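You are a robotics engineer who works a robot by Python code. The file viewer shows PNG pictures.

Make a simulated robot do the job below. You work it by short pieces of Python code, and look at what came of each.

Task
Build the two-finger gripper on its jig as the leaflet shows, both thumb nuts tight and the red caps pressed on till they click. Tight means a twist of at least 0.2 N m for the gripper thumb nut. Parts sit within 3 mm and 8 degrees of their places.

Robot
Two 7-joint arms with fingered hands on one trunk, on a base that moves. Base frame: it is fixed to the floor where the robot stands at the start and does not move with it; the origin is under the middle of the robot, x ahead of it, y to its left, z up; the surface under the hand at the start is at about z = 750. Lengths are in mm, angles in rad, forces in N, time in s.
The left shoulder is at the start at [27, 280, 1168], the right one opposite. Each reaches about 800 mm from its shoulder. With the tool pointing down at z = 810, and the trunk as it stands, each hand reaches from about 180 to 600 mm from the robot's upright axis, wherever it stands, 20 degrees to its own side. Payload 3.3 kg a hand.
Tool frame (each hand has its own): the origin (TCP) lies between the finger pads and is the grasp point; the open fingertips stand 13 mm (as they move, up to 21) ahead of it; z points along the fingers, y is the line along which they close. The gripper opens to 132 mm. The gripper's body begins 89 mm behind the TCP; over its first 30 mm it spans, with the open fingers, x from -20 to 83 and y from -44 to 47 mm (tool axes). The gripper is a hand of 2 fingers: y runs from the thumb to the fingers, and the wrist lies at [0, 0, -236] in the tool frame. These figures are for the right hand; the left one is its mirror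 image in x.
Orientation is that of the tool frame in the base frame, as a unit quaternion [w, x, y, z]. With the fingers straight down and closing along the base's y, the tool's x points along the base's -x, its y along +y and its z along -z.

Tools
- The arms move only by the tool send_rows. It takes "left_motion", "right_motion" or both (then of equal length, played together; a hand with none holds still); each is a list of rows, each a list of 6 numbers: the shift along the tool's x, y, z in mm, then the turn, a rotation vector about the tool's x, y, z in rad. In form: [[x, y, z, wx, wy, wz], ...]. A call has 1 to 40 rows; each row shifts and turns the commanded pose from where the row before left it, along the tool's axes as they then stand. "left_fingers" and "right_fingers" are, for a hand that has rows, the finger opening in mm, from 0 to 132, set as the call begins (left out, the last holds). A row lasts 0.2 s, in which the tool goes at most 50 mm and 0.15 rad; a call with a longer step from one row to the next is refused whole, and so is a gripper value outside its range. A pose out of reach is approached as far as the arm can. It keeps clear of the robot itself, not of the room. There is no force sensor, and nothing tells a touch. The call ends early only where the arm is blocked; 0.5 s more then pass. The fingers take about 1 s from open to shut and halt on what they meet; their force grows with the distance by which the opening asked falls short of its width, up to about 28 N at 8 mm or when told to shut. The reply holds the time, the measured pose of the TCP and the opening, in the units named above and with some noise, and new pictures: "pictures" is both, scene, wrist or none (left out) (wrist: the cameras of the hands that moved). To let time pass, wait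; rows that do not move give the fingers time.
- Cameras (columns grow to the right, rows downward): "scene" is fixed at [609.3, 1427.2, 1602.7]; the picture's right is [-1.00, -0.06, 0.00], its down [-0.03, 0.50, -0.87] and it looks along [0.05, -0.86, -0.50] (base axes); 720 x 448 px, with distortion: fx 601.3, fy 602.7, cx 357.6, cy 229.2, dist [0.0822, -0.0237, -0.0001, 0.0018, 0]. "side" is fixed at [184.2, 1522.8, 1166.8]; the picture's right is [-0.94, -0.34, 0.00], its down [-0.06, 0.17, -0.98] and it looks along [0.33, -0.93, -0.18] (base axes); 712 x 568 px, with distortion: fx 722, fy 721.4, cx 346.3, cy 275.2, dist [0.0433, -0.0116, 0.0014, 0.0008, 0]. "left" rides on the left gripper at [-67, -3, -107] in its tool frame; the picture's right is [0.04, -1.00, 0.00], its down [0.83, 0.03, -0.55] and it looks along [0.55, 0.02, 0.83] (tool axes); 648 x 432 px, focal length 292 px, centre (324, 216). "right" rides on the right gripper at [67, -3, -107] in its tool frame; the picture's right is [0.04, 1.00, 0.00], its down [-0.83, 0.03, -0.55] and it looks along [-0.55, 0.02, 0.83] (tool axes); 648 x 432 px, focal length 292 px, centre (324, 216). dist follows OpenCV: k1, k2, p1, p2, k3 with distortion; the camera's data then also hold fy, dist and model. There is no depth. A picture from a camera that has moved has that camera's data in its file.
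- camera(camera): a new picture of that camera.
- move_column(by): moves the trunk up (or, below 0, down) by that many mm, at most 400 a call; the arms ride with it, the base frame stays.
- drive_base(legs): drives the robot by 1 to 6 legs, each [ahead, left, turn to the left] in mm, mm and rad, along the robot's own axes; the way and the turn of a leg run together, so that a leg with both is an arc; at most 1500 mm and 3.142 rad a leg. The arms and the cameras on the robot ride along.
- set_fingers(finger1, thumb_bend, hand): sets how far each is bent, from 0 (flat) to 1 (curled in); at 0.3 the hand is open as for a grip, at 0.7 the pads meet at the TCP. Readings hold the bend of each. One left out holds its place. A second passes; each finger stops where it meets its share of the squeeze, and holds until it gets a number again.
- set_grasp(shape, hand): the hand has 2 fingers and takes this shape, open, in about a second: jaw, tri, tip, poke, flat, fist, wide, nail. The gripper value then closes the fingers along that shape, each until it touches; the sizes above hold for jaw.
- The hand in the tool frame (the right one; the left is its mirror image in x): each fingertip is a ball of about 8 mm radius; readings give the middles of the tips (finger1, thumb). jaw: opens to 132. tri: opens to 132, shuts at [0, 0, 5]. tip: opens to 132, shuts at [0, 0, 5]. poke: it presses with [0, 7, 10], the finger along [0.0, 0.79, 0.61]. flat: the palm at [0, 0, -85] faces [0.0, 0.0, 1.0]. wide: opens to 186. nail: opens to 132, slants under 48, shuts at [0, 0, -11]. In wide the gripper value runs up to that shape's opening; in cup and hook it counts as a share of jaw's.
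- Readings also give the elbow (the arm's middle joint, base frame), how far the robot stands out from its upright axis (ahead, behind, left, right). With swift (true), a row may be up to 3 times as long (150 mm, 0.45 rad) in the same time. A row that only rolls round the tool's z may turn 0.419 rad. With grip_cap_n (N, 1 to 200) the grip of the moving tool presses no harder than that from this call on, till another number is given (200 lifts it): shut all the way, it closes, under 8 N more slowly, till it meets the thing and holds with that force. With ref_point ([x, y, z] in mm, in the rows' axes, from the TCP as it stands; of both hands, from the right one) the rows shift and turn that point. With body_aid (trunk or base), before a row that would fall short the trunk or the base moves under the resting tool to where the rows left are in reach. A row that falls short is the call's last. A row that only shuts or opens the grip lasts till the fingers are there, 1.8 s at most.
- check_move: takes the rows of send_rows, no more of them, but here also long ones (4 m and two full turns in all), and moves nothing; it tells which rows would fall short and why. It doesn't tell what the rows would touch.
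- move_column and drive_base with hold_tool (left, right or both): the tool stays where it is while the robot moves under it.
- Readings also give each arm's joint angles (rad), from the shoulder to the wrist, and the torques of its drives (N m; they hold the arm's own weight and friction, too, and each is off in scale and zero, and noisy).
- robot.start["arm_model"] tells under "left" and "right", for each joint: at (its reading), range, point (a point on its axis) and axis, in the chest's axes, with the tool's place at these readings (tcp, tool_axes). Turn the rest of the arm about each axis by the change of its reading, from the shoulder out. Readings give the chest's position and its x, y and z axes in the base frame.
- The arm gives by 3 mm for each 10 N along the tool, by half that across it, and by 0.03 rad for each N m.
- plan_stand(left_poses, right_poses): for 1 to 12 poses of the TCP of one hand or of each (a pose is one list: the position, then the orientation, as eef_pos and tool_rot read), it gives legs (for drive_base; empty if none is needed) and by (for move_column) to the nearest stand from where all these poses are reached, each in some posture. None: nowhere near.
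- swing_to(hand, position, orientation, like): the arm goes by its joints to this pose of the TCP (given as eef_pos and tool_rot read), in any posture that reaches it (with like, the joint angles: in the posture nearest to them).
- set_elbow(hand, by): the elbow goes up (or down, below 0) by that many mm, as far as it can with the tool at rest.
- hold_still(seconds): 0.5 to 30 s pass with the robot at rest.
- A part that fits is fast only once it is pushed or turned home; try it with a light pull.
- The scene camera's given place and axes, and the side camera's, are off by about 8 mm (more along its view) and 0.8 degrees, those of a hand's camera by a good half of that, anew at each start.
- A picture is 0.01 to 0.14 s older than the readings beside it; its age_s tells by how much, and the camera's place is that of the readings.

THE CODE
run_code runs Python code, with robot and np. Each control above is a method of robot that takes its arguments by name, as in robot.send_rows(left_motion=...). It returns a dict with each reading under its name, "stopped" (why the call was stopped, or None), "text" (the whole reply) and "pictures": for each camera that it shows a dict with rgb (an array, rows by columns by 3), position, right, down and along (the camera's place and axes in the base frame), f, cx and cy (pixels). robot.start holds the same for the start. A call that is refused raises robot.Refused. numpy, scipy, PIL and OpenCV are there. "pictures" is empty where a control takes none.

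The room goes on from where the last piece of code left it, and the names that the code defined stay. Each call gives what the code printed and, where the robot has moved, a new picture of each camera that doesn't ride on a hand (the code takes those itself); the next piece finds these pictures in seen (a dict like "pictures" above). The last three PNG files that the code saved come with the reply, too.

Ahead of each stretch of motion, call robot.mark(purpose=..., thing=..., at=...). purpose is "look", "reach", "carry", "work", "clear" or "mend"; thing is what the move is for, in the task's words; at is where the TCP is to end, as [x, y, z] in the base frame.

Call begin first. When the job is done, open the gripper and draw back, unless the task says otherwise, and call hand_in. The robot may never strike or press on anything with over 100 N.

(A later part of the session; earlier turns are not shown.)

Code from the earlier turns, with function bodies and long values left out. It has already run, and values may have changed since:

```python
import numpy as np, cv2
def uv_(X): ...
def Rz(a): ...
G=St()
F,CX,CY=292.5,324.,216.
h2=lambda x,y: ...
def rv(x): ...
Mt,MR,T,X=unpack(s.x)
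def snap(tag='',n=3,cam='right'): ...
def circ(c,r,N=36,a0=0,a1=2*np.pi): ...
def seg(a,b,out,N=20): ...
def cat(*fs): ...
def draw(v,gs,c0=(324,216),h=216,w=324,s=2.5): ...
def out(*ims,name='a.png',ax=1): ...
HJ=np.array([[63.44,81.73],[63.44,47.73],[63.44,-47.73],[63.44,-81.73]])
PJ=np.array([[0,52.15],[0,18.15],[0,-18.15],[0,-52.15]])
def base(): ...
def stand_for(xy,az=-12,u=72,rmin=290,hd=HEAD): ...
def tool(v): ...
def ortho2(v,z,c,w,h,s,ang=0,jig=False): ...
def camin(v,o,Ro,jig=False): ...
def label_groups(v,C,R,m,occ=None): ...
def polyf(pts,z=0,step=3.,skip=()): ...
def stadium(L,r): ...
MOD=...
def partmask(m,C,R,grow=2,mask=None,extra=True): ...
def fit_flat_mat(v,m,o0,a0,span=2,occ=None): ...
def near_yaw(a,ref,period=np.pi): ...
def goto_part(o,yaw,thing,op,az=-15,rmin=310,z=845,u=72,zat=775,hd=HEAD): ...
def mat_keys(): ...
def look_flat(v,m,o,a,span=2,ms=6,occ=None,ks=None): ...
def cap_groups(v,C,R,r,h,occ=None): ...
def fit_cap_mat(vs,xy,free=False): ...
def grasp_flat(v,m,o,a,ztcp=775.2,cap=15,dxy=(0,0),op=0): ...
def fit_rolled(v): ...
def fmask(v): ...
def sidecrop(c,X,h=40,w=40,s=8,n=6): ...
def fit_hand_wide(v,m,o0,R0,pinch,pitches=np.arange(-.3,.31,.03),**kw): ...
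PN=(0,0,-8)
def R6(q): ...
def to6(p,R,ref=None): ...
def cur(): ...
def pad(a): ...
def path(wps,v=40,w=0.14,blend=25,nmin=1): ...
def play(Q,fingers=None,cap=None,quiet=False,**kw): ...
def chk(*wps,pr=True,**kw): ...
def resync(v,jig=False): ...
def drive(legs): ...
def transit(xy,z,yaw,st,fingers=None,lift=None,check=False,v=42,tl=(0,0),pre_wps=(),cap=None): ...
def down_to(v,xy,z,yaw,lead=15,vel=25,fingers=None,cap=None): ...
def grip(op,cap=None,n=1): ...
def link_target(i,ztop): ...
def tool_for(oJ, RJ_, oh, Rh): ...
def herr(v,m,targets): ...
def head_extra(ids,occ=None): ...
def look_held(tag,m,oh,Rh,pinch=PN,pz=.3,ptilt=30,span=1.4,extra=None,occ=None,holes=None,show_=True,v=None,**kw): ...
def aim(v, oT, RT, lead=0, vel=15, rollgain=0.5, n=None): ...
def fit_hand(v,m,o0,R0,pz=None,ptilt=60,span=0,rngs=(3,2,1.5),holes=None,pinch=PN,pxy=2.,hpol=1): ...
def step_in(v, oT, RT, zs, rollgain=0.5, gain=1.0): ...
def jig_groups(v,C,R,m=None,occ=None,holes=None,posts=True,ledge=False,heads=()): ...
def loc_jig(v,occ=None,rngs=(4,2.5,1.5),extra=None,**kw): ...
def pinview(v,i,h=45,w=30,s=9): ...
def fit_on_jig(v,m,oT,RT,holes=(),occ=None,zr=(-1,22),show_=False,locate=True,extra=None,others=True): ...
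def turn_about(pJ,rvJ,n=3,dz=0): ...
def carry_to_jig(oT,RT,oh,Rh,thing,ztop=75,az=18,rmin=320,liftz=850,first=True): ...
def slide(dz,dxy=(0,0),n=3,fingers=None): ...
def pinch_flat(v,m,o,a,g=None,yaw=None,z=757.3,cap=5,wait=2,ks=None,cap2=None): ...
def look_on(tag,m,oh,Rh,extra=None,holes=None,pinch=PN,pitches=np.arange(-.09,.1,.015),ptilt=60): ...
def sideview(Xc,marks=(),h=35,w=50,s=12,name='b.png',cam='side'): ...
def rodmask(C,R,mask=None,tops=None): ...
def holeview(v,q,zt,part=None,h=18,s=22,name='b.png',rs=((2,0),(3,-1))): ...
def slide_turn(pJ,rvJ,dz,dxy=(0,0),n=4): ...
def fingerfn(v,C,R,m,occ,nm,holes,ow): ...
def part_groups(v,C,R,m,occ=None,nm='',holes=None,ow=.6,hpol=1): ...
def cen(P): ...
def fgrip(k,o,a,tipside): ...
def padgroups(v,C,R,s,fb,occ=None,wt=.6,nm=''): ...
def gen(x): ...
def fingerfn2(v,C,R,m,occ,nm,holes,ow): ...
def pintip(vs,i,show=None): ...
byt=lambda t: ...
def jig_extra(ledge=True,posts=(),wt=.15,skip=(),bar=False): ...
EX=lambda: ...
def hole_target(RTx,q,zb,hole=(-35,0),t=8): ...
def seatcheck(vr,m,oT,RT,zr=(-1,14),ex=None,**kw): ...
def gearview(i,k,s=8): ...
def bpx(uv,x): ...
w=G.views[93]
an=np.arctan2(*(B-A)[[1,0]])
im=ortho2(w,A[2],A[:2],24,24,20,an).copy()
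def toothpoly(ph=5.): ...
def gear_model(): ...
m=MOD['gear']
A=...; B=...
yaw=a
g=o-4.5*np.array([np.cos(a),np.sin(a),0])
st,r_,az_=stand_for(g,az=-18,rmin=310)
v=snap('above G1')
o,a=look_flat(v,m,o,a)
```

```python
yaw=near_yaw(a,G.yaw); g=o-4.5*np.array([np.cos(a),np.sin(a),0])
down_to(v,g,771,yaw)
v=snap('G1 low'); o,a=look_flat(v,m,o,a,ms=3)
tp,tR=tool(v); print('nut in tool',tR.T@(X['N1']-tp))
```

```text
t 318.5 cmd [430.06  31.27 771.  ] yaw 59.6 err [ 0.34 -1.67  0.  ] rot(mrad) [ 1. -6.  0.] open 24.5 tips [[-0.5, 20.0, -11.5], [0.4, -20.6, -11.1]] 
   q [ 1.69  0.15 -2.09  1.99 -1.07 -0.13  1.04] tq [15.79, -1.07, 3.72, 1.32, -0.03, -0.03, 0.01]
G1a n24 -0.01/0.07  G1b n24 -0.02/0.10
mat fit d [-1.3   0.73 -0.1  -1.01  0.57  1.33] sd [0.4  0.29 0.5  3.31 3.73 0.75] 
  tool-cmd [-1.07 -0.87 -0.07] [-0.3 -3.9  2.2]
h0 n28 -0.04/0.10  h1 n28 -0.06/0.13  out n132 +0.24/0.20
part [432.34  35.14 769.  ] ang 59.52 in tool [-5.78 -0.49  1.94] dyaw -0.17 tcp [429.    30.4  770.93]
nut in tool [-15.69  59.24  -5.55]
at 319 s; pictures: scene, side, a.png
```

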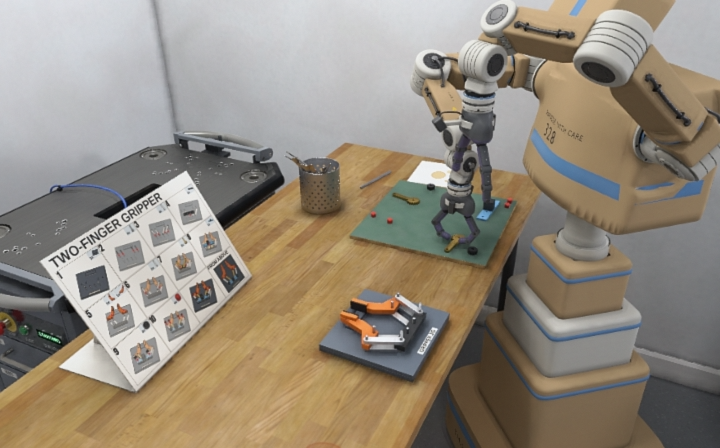

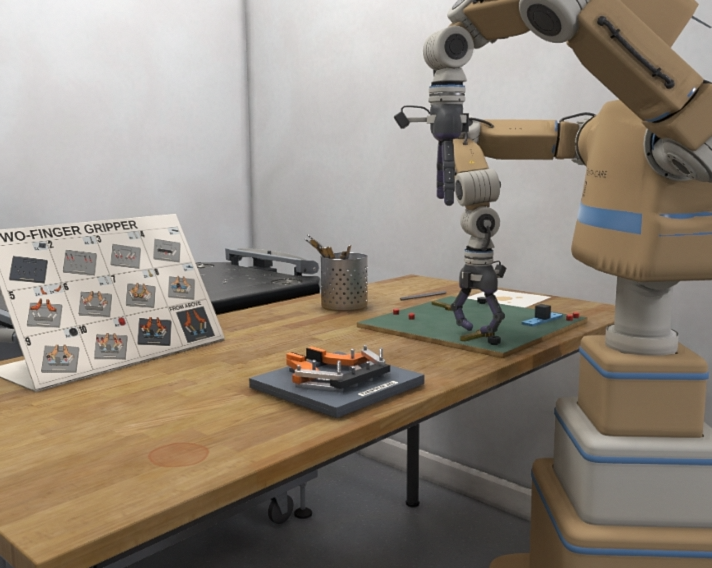

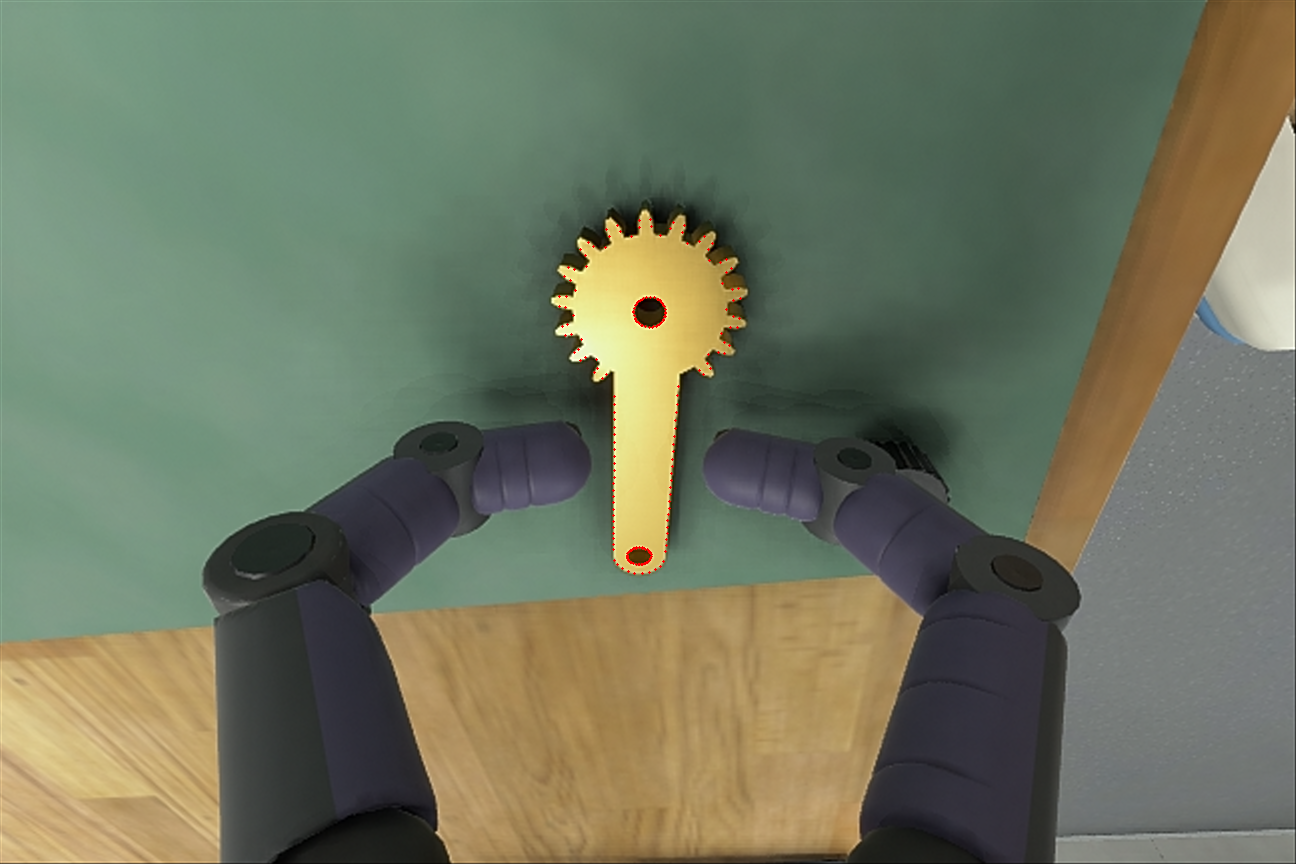

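```python
yaw=near_yaw(a,G.yaw); g=o-4.5*np.array([np.cos(a),np.sin(a),0])-.3*np.array([-np.sin(a),np.cos(a),0])
G.gone.add('G1')
resync(v); s=cur(); t=np.r_[g[:2],757.5,yaw,0,0]
play([np.r_[t[:2],s[2]+(t[2]-s[2])*k,t[3:]] for k in (.2,.55,.85,1)],fingers=21)
grip(0,5); grip(0,12,3)
vg=snap('G1 gripped'); o,a,gs=fit_flat_mat(vg,m,o,a,2.1); tp,tR=tool(vg); oh,Rh=tR.T@(o-tp),tR.T@Rz(a); print(tp,oh,Rh); out(draw(vg,gs,s=2))
```

```text
t 319.6 cmd [430.32  31.11 757.5 ] yaw 59.5 err [ 1.48  0.89 -0.4 ] rot(mrad) [ 1.  5. -8.] open 21.1 tips [[-0.7, 17.8, -10.9], [0.3, -19.3, -12.6]] 
   q [ 1.66  0.14 -2.11  1.94 -1.05 -0.13  1.02] tq [14.71, -1.13, 3.61, 1.4, 0.08, -0.03, 0.08]
t 320.3 cmd [430.32  31.11 757.5 ] yaw 59.5 err [-0.32 -0.11  2.6 ] rot(mrad) [ 1.  5. -8.] open 10.9 tips [[0.0, 13.5, -10.2], [0.1, -14.0, -11.2]] 
   q [ 1.66  0.15 -2.1   1.94 -1.05 -0.13  1.02] tq [15.05, -0.98, 3.59, 1.06, 0.01, -0.06, 0.03]
t 321.0 cmd [430.32  31.11 757.5 ] yaw 59.5 err [ 1.28 -0.61  0.5 ] rot(mrad) [ 1.  5. -8.] open 10.2 tips [[-0.6, 12.4, -12.3], [-0.4, -12.9, -12.1]] 
   q [ 1.66  0.15 -2.11  1.94 -1.05 -0.13  1.01] tq [15.7, -0.93, 4.12, 0.86, 0.0, 0.1, 0.01]
h0 n28 -0.04/0.14  h1 n28 -0.06/0.27  out n112 +0.26/0.16
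[431.54  30.59 758.05] [ -3.97  -0.61 -10.96] [[-1. -0.  0.]
 [-0.  1.  0.]
 [-0.  0. -1.]]
at 321 s; pictures: scene, side, a.png
```

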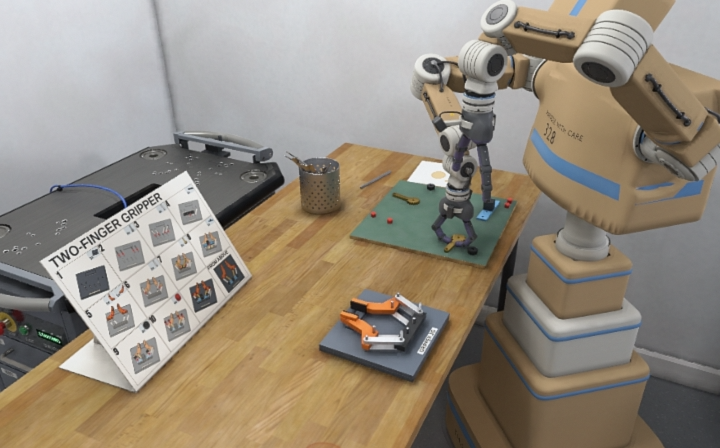

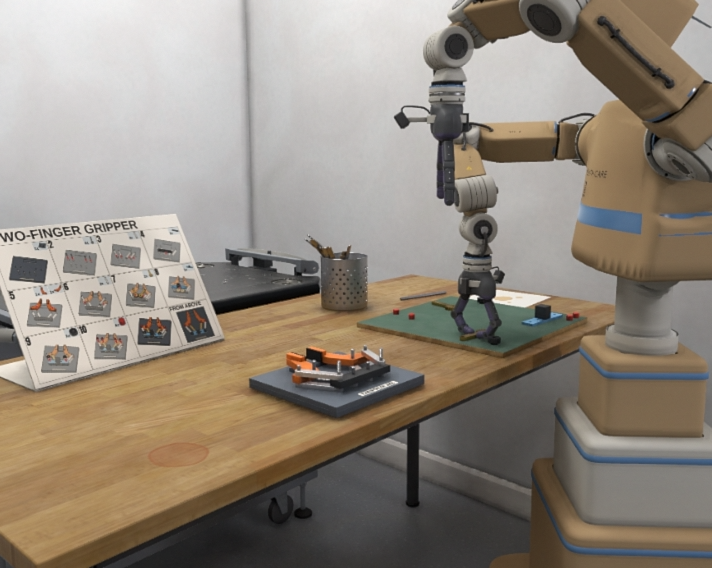

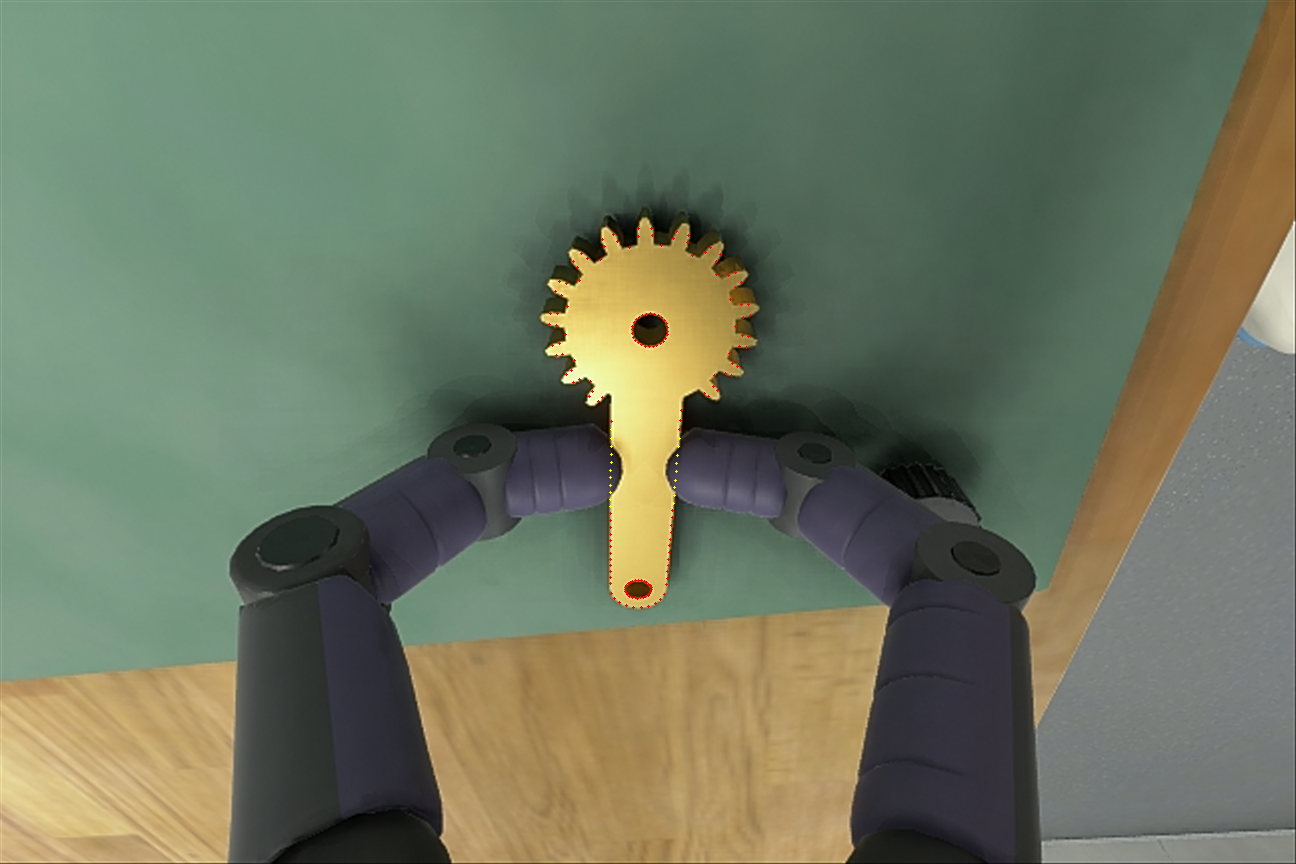

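```python
oT,RT=link_target(1,28)
pe,_=tool_for(oT,RT,oh,Rh)
robot.mark(purpose='carry',thing='gear link',at=pe.tolist())
s=cur(); play([s+[0,0,k,0,0,0] for k in (2,7,15,23)])
v=snap('G1 lifted'); G.zp=(-10.5,1.); G.rollsd=60
oh,Rh=fit_hand_wide(v,m,oh,Rh,PN,pitches=np.arange(-.24,.25,.03))
out(draw(v,v['pgs'],s=2))
```

```text
t 322.3 cmd [430.32  31.11 780.5 ] yaw 59.5 err [ 1.58 -1.31  1.8 ] rot(mrad) [ 1.  3. -8.] open 9.7 tips [[-0.2, 11.8, -10.9], [-0.4, -12.9, -12.1]] 
   q [ 1.71  0.15 -2.09  1.99 -1.06 -0.1   1.05] tq [16.67, -1.22, 4.56, 0.19, -0.02, 0.05, -0.01]
coarse 106.63758470396085 -0.06 [ 0.    0.   -1.34]
h0 n28 -0.04/0.08  h1 n28 -0.07/0.06  out n111 +0.14/0.14
in hand o [ -3.54  -0.39 -11.29] zp -11.05 pitch 67 roll 15 change [ 0.24  0.16 -0.08] [11.3 -4.5  5.8]
at 322 s; pictures: scene, side, a.png
```

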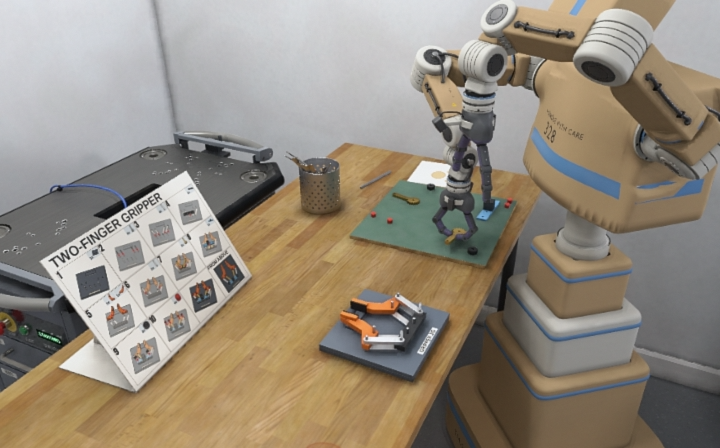

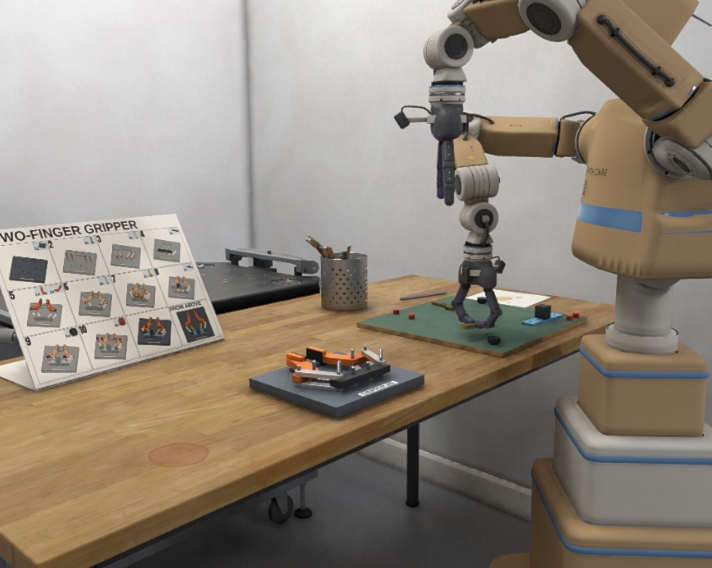

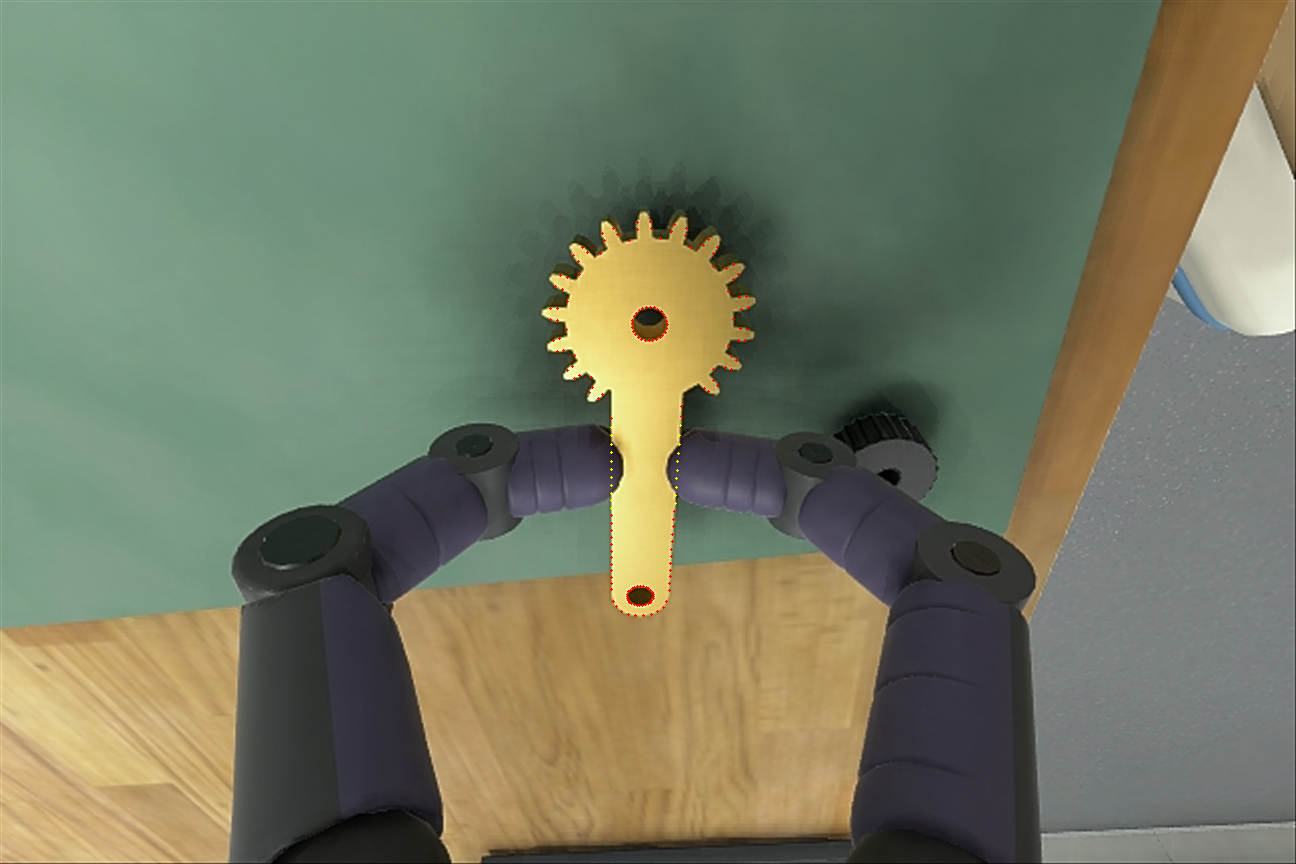

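```python
G.zp=(-11.0,.4); G.rollsd=20
RTp=RT@rv([0,-.03,0]); oTp=oT-.15*RT[:,0]
r=carry_to_jig(oTp,RTp,oh,Rh,'gear link',ztop=74)
if r:
    v=snap('G1 above jig'); oh,Rh=fit_hand_wide(v,m,oh,Rh,PN,pitches=np.arange(-.12,.1,.03))
    v,oh,Rh=look_held('',m,oh,Rh,extra=jig_extra(posts=(2,),bar=True),v=v,span=0)
    E=herr(v,m,[PJ[1],HJ[1]])
```

```text
stand [272.76 451.32   0.3 ] 320 31.22566160326584 q [593.79 432.75 832.85   0.02  -0.02   0.04]
base [264.8  448.2    0.31] None
t 328.3 cmd [585.92 431.24 832.85] yaw 1.7 err [5.38 3.66 1.35] rot(mrad) [ 1. -1. -1.] open 9.7 tips [[-0.2, 11.8, -10.9], [-0.4, -12.9, -12.1]] 
   q [ 1.77  0.19 -1.9   2.   -1.2   0.05  2.07] tq [16.18, -1.18, 4.63, -0.12, 0.24, 0.11, -0.02]
coarse 69.44588865716275 -0.03 [ 0.    0.   -0.01]
h0 n24 +0.04/0.16  h1 n28 -0.14/0.12  out n102 +0.16/0.16
in hand o [ -3.52  -0.37 -11.29] zp -11.00 pitch 82 roll 12 change [-0.03  0.02  0.05] [-3.  14.5 -1.7]
h0 n24 +0.04/0.16  h1 n28 -0.14/0.12  out n102 +0.16/0.16
in hand o [ -3.52  -0.37 -11.29] zp -11.00 pitch 82 roll 12 change [ 0. -0. -0.] [-0.  0. -0.]
e-x n32 -0.01/0.09  e+x n29 +0.00/0.10  e+y n42 -0.00/0.10  e-y n42 +0.02/0.11  lab n25 +0.08/0.08  pt2 n19 +0.17/0.29  pl1 n29 -0.40/0.39  pl3 n13 -0.68/0.21  bar+1 n6 -0.89/0.14  bar-1 n2 +0.90/0.38  pl5 n44 -0.17/1.06  pl6 n58 -0.40/0.25  pl7 n25 -0.13/0.35  pl8 n66 -0.02/0.60
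jig fit d [-1.13 -2.16  0.16 -0.93 -3.46  0.89] sd [0.09 0.12 0.07 0.52 0.5  0.32] 
  tcpJ [24.17 30.43 64.63] tool-cmd [4.06 1.75 1.77] [-1.5 -3.1  0.1]
hole bottoms - pins: [[-3.32, -1.34, 66.1], [-3.58, -0.96, 69.5]] tilt mrad [49.  1.]
at 328 s; pictures: scene, side, a.png
```

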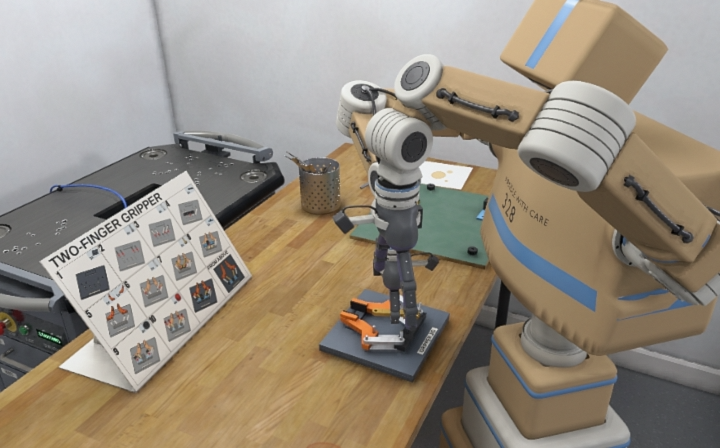

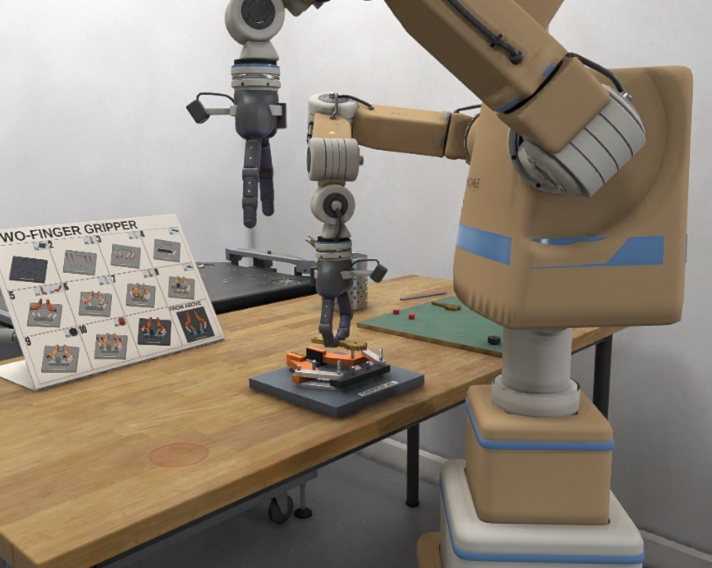

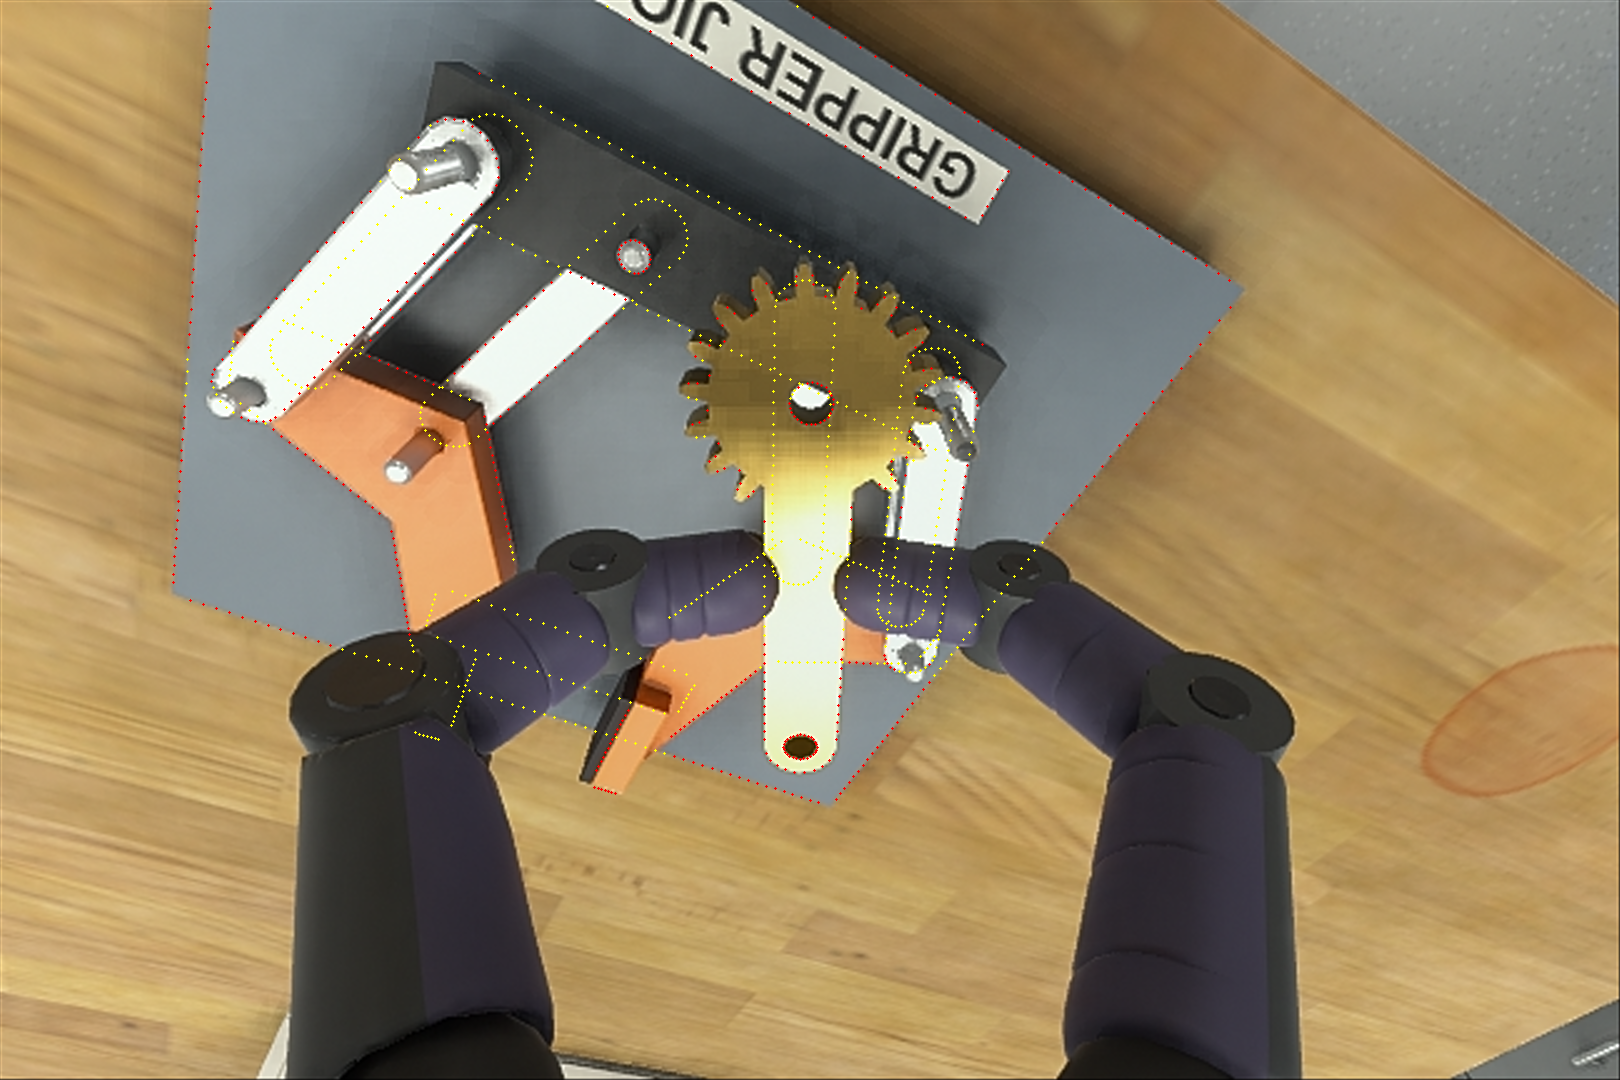

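```python
EXG=lambda p=(2,): jig_extra(posts=p,bar=False)
aim(v,np.r_[oTp[:2],47.8],RTp,lead=10,vel=12)
v,oh,Rh=look_held('G1 near',m,oh,Rh,extra=EXG())
E=herr(v,m,[PJ[1],HJ[1]]); holeview(v,PJ[1],33,(m,0))
```

```text
t 330.2 cmd [593.64 432.71 806.71] yaw 1.3 err [ 1.76  1.29 -1.41] rot(mrad) [-0. -2. -3.] open 9.7 tips [[-0.2, 11.8, -10.9], [-0.4, -12.9, -12.1]] 
   q [ 1.7   0.19 -1.95  1.93 -1.17  0.    2.  ] tq [16.67, -1.26, 4.73, 0.87, 0.15, 0.1, 0.01]
h0 n28 +0.01/0.11  h1 n28 -0.18/0.14  out n109 +0.16/0.17
in hand o [ -3.5   -0.39 -11.33] zp -11.03 pitch 85 roll 9 change [ 0.01 -0.01 -0.02] [-2.5 -2.9 -0.5]
e-x n29 -0.03/0.10  e+x n28 +0.00/0.08  e+y n40 -0.04/0.08  e-y n37 +0.05/0.09  lab n23 +0.11/0.08  pt2 n15 +0.01/0.22  pl1 n27 -0.46/0.48  pl2 n4 -0.42/0.23  pl3 n13 -1.03/0.05  pl5 n51 -0.12/0.80  pl6 n51 +0.06/0.93  pl7 n37 -0.30/0.59  pl8 n65 +0.29/0.67
jig fit d [-1.53 -0.92  0.34 -0.66 -2.85 -1.65] sd [0.07 0.09 0.05 0.41 0.41 0.29] 
  tcpJ [27.8  32.47 35.88] tool-cmd [ 0.49  0.71 -0.83] [-1.8 -3.7 -3.3]
hole bottoms - pins: [[0.21, 0.99, 37.75], [0.26, 0.78, 40.31]] tilt mrad [37.  1.]
at 330 s; pictures: scene, side, a.png, b.png
```

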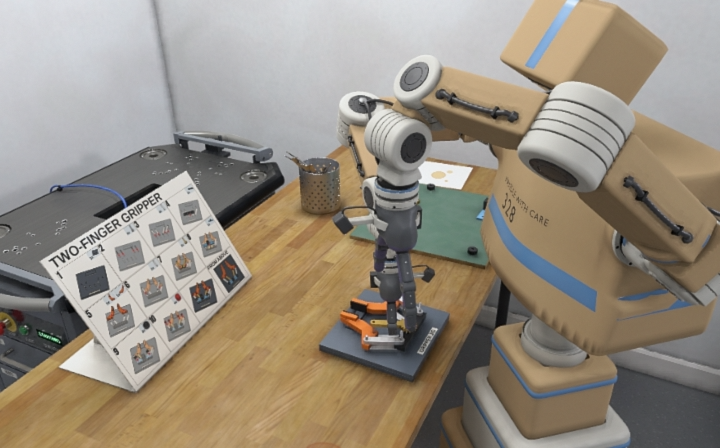

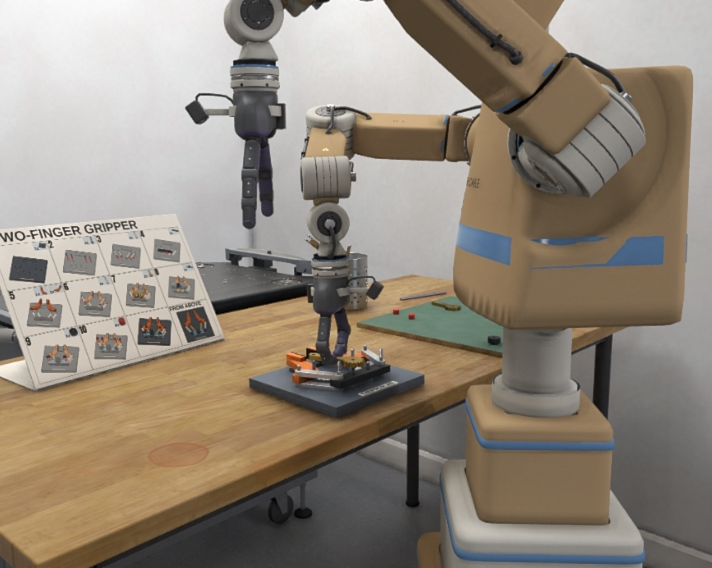

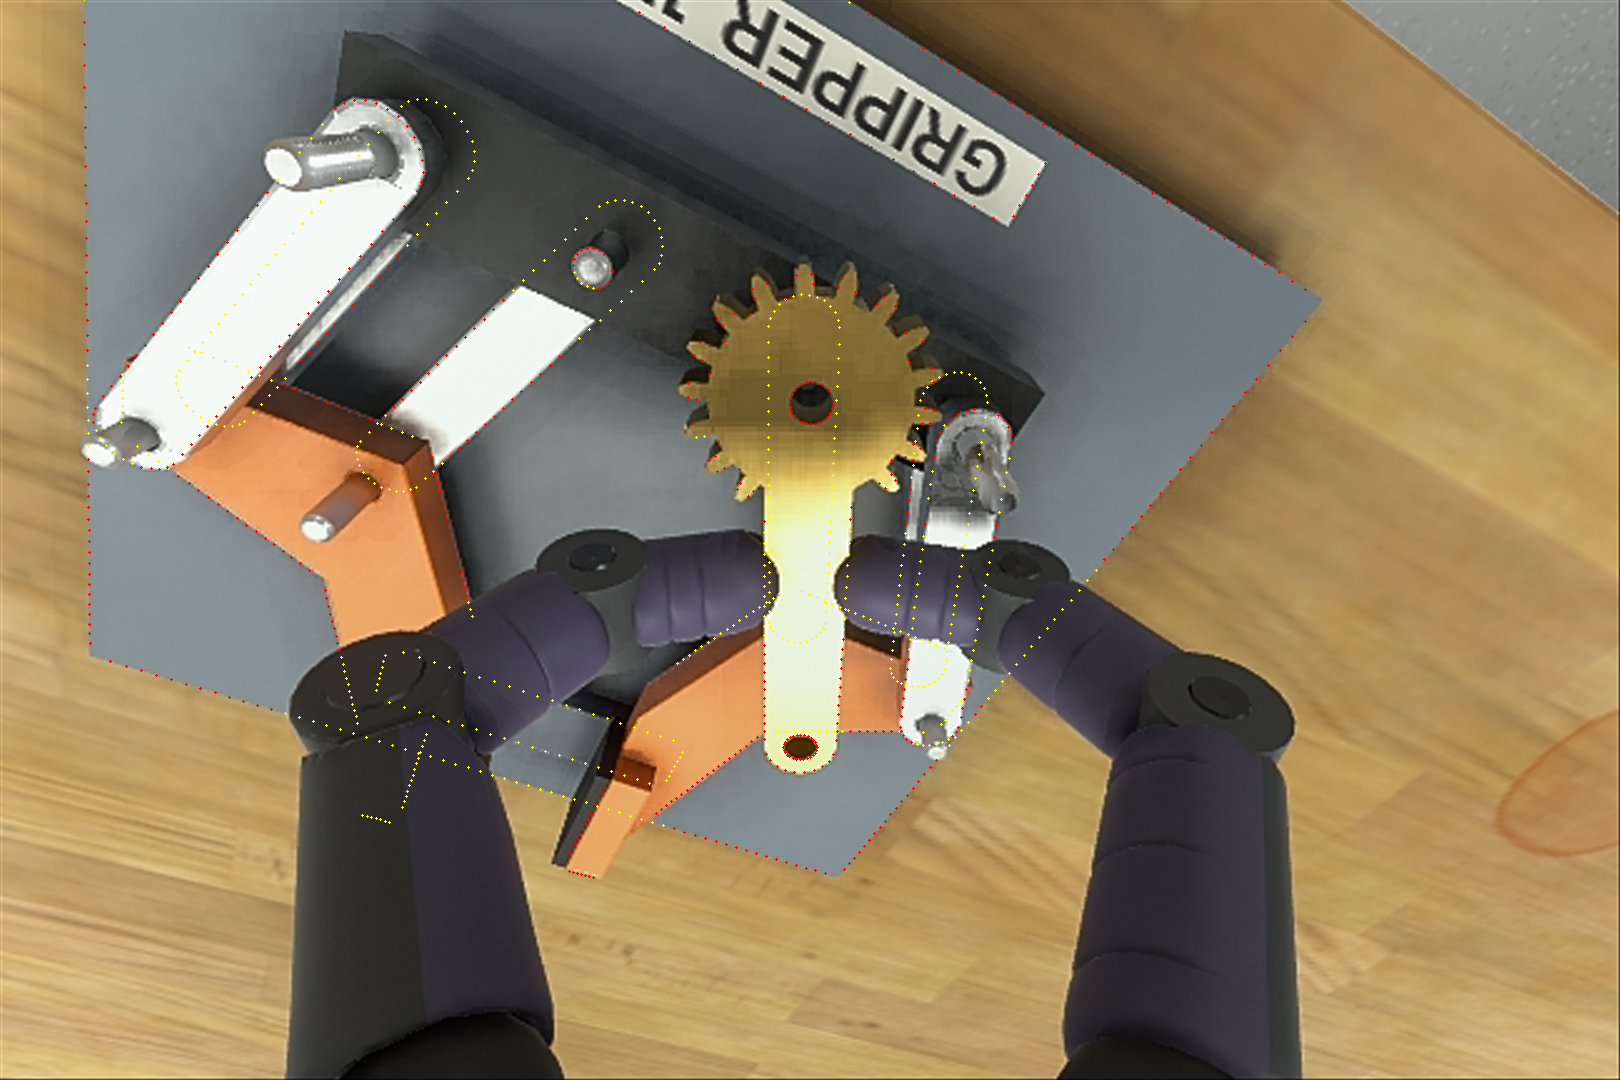

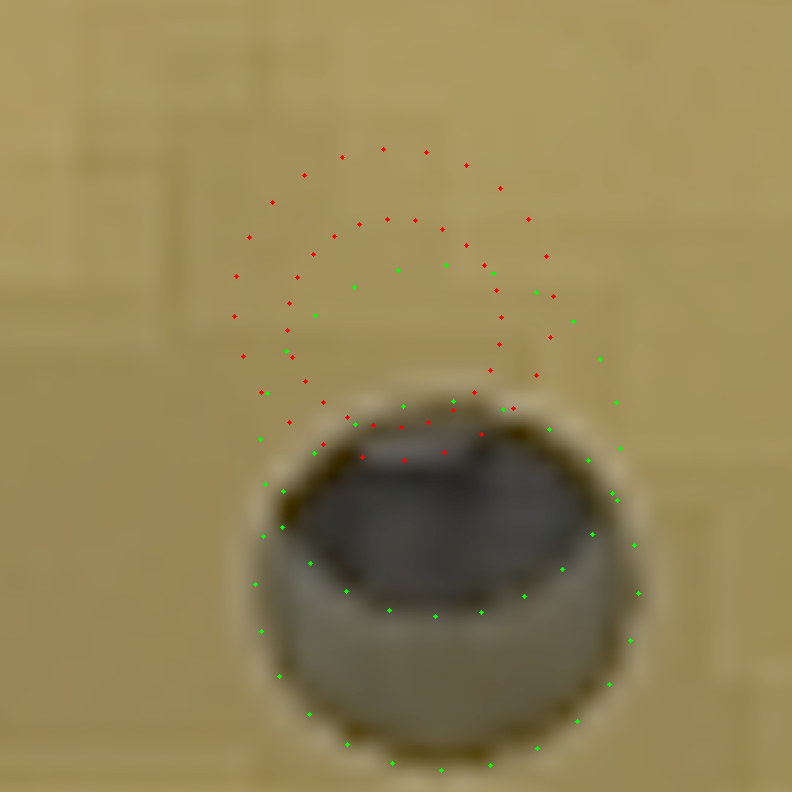

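```python
resync(v,True); slide(-3.2,-.75*E[:,:2].mean(0),n=2)
v,oh,Rh=look_held('G1 near2',m,oh,Rh,extra=EXG(),show_=False,holes=[1])
E=herr(v,m,[PJ[1],HJ[1]]); holeview(v,PJ[1],33,(m,0))
```

```text
t 331.1 cmd [593.7  432.89 802.68] yaw 1.1 err [1.6  0.81 0.62] rot(mrad) [ 2. -1.  3.] open 9.7 tips [[-0.2, 11.8, -10.9], [-0.4, -12.9, -12.1]] 
   q [ 1.7   0.19 -1.95  1.92 -1.17 -0.    2.  ] tq [16.26, -1.45, 4.4, 0.22, 0.12, 0.13, -0.02]
h1 n28 -0.17/0.14  out n111 +0.16/0.14
in hand o [ -3.5   -0.38 -11.34] zp -11.04 pitch 85 roll 11 change [-0.   -0.   -0.01] [2.1 0.2 0.3]
e-x n29 +0.00/0.14  e+x n29 -0.00/0.07  e+y n39 -0.03/0.09  e-y n37 +0.06/0.13  lab n23 +0.12/0.07  pt2 n19 +0.14/0.42  pl1 n28 -0.45/0.36  pl2 n4 -0.39/0.17  pl3 n13 -1.01/0.06  pl5 n54 -0.23/0.69  pl6 n50 +0.15/0.75  pl7 n34 -0.40/0.43  pl8 n66 +0.24/0.89
jig fit d [-1.49 -0.9   0.07 -1.34 -1.09 -2.04] sd [0.06 0.09 0.05 0.4  0.38 0.29] 
  tcpJ [28.12 32.47 33.41] tool-cmd [0.71 0.41 0.73] [ 0.  -0.1 -0. ]
hole bottoms - pins: [[0.52, 0.98, 35.29], [0.58, 0.76, 37.84]] tilt mrad [36. -1.]
at 331 s; pictures: scene, side, b.png
```

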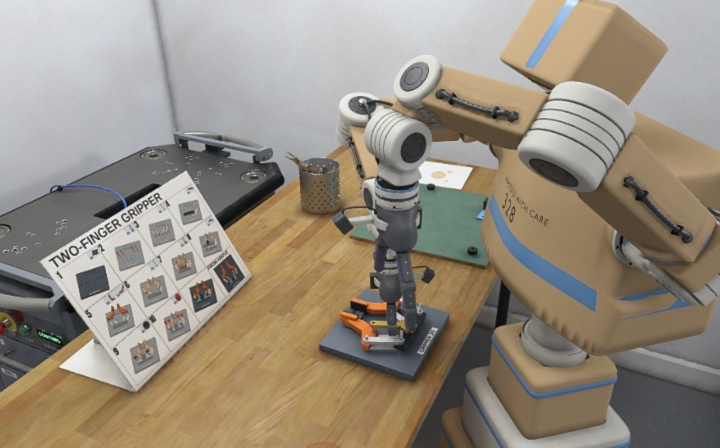

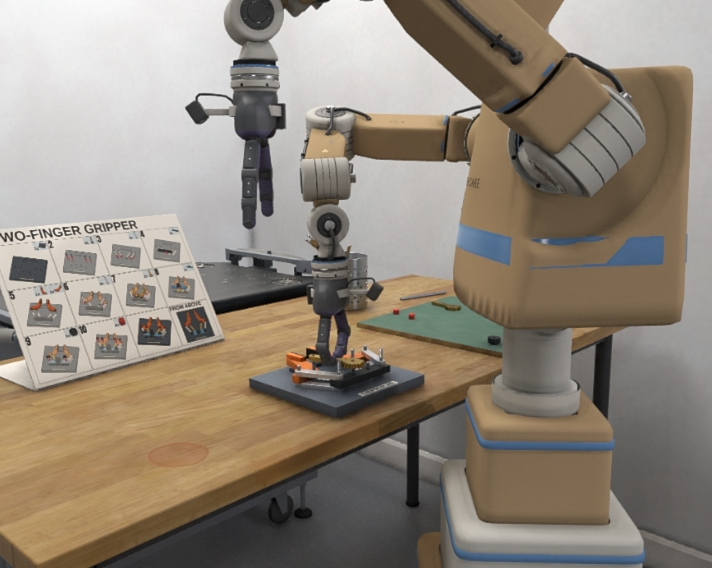

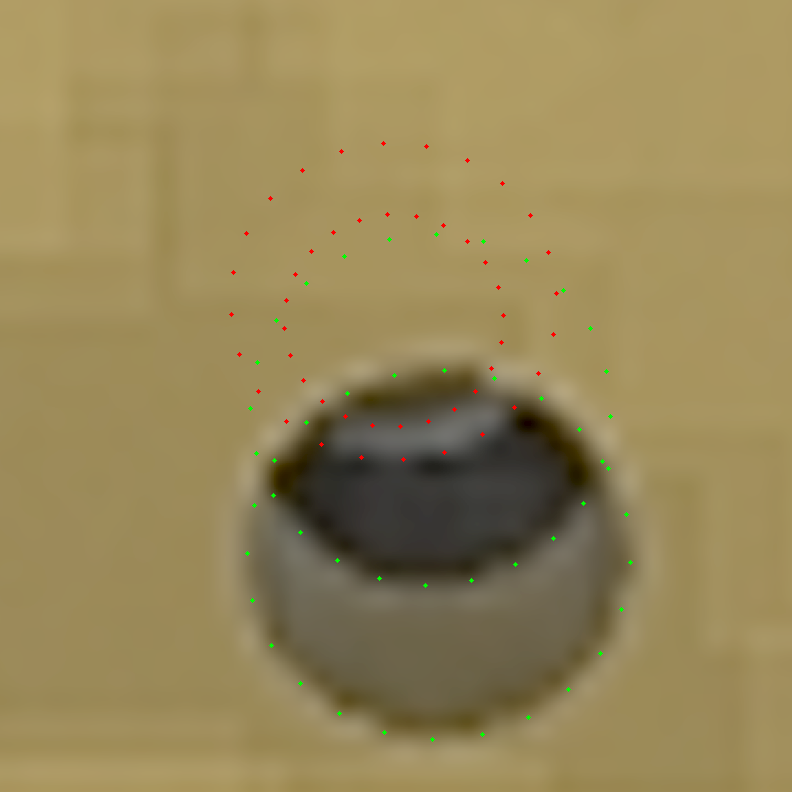

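```python
resync(v,True); slide(-1.6,-.85*E[:,:2].mean(0),n=2)
v,oh,Rh=look_held('G1 near3',m,oh,Rh,extra=EXG(),show_=False,holes=[1])
E=herr(v,m,[PJ[1],HJ[1]]); holeview(v,PJ[1],33,(m,0))
```

```text
t 331.8 cmd [593.69 432.8  801.81] yaw 1.1 err [0.81 0.2  0.09] rot(mrad) [3. 2. 1.] open 9.7 tips [[-0.2, 11.8, -10.9], [-0.4, -12.9, -12.1]] 
   q [ 1.69  0.19 -1.95  1.93 -1.17 -0.01  2.  ] tq [16.32, -1.23, 4.28, 0.81, 0.19, -0.02, 0.1]
h1 n28 -0.19/0.13  out n111 +0.15/0.16
in hand o [ -3.48  -0.38 -11.38] zp -11.07 pitch 89 roll 10 change [ 0.   -0.   -0.02] [-1.6 -4.7 -1. ]
e-x n29 -0.01/0.13  e+x n28 -0.03/0.08  e+y n39 -0.02/0.08  e-y n38 +0.01/0.12  lab n23 +0.13/0.09  pt2 n18 +0.06/0.28  pl1 n28 -0.47/0.35  pl2 n3 -0.33/0.09  pl3 n13 -1.05/0.06  pl5 n57 -0.29/0.35  pl6 n47 +0.22/0.67  pl7 n38 -0.30/0.49  pl8 n64 +0.25/0.83
jig fit d [-1.31 -0.83 -0.21 -2.31 -2.52  0.04] sd [0.06 0.09 0.05 0.39 0.39 0.29] 
  tcpJ [27.43 31.56 31.94] tool-cmd [-0.27 -0.07  0.13] [-0.   0.5  0.2]
hole bottoms - pins: [[-0.13, 0.06, 33.71], [-0.11, -0.1, 36.56]] tilt mrad [41.  1.]
at 332 s; pictures: scene, side, b.png
```

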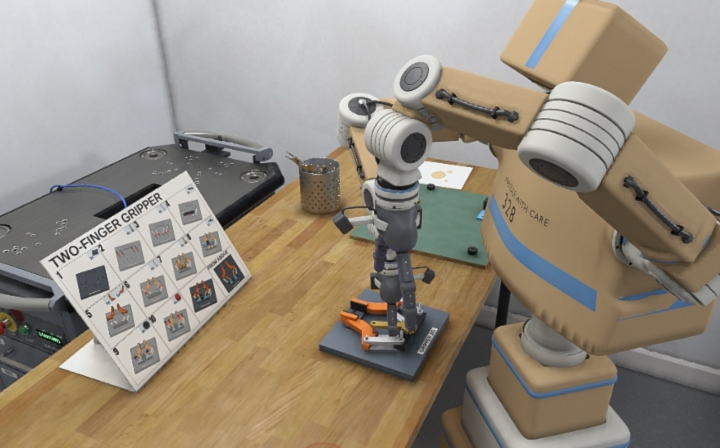

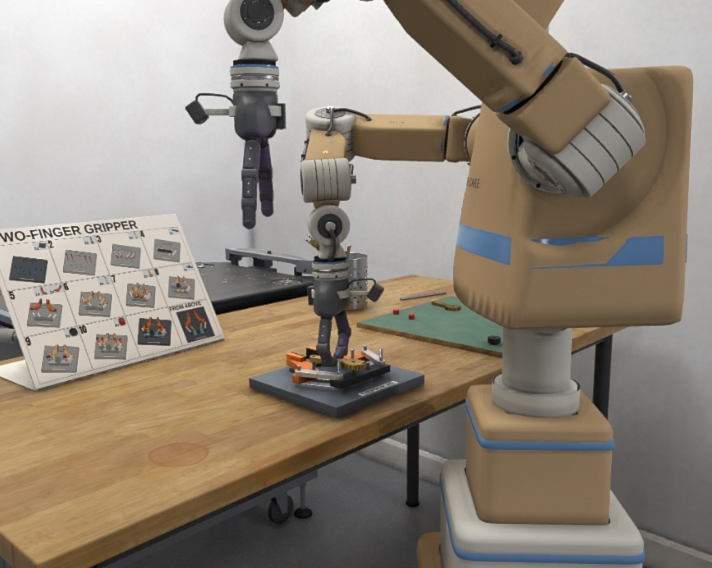

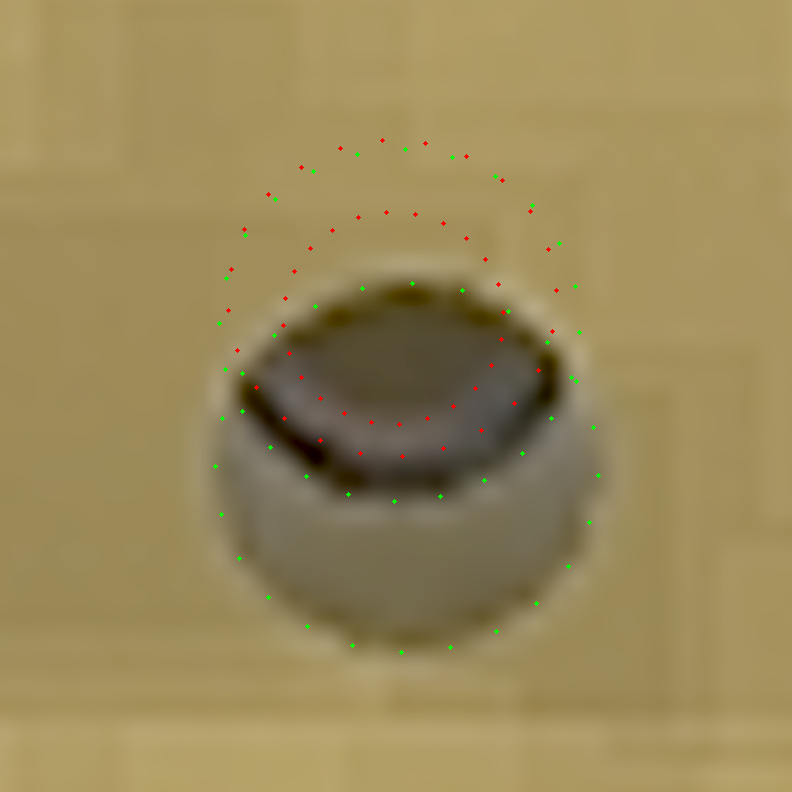

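```python
resync(v,True); slide(-9,(0.05,0),n=4)
v,oh,Rh=look_on('G1 on',m,oh,Rh,extra=EXG(),holes=[],pitches=np.arange(-.09,.13,.015))
E=herr(v,m,[PJ[1],HJ[1]])
```

```text
t 332.9 cmd [593.47 432.72 792.94] yaw 1.1 err [ 1.73  1.08 -0.94] rot(mrad) [4. 1. 0.] open 6.4 tips [[0.5, 11.1, -9.7], [-0.4, -12.9, -12.1]] 
   q [ 1.67  0.18 -1.97  1.91 -1.16 -0.03  1.99] tq [16.4, -0.66, 4.72, 1.14, 0.24, 0.17, -0.06]
coarse 71.85195705424547 0.03 [ 1.4   0.   -0.01]
out n111 -0.07/0.24
in hand o [-3.04 -0.59 -9.67] zp -9.37 pitch 91 roll 27 change [-0.97 -0.25  1.68] [ 16.9 -32.1   1.8]
out n111 -0.07/0.25
in hand o [-3.06 -0.59 -9.65] zp -9.35 pitch 92 roll 27 change [-0.01 -0.    0.02] [ 0.  -0.4 -0. ]
e-x n29 +0.02/0.10  e+x n29 +0.01/0.07  e+y n39 -0.05/0.08  e-y n34 +0.01/0.09  lab n23 +0.16/0.11  ledge n1 +1.06/0.00  pt2 n20 +0.21/0.27  pl1 n30 -0.40/0.71  pl2 n1 -0.39/0.00  pl3 n14 -1.00/0.04  pl5 n71 -0.16/0.30  pl6 n46 +0.21/0.69  pl7 n42 -0.30/0.65  pl8 n63 +0.41/1.03
jig fit d [-1.89 -1.56  0.51 -1.94 -2.58 -1.05] sd [0.05 0.08 0.04 0.35 0.34 0.27] 
  tcpJ [27.15 31.71 22.84] tool-cmd [-0.24  0.27 -0.1 ] [-0.4  0.6 -0.1]
hole bottoms - pins: [[-0.72, -0.27, 22.84], [-0.7, -0.46, 25.81]] tilt mrad [ 42. -16.]
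at 333 s; pictures: scene, side, a.png
```

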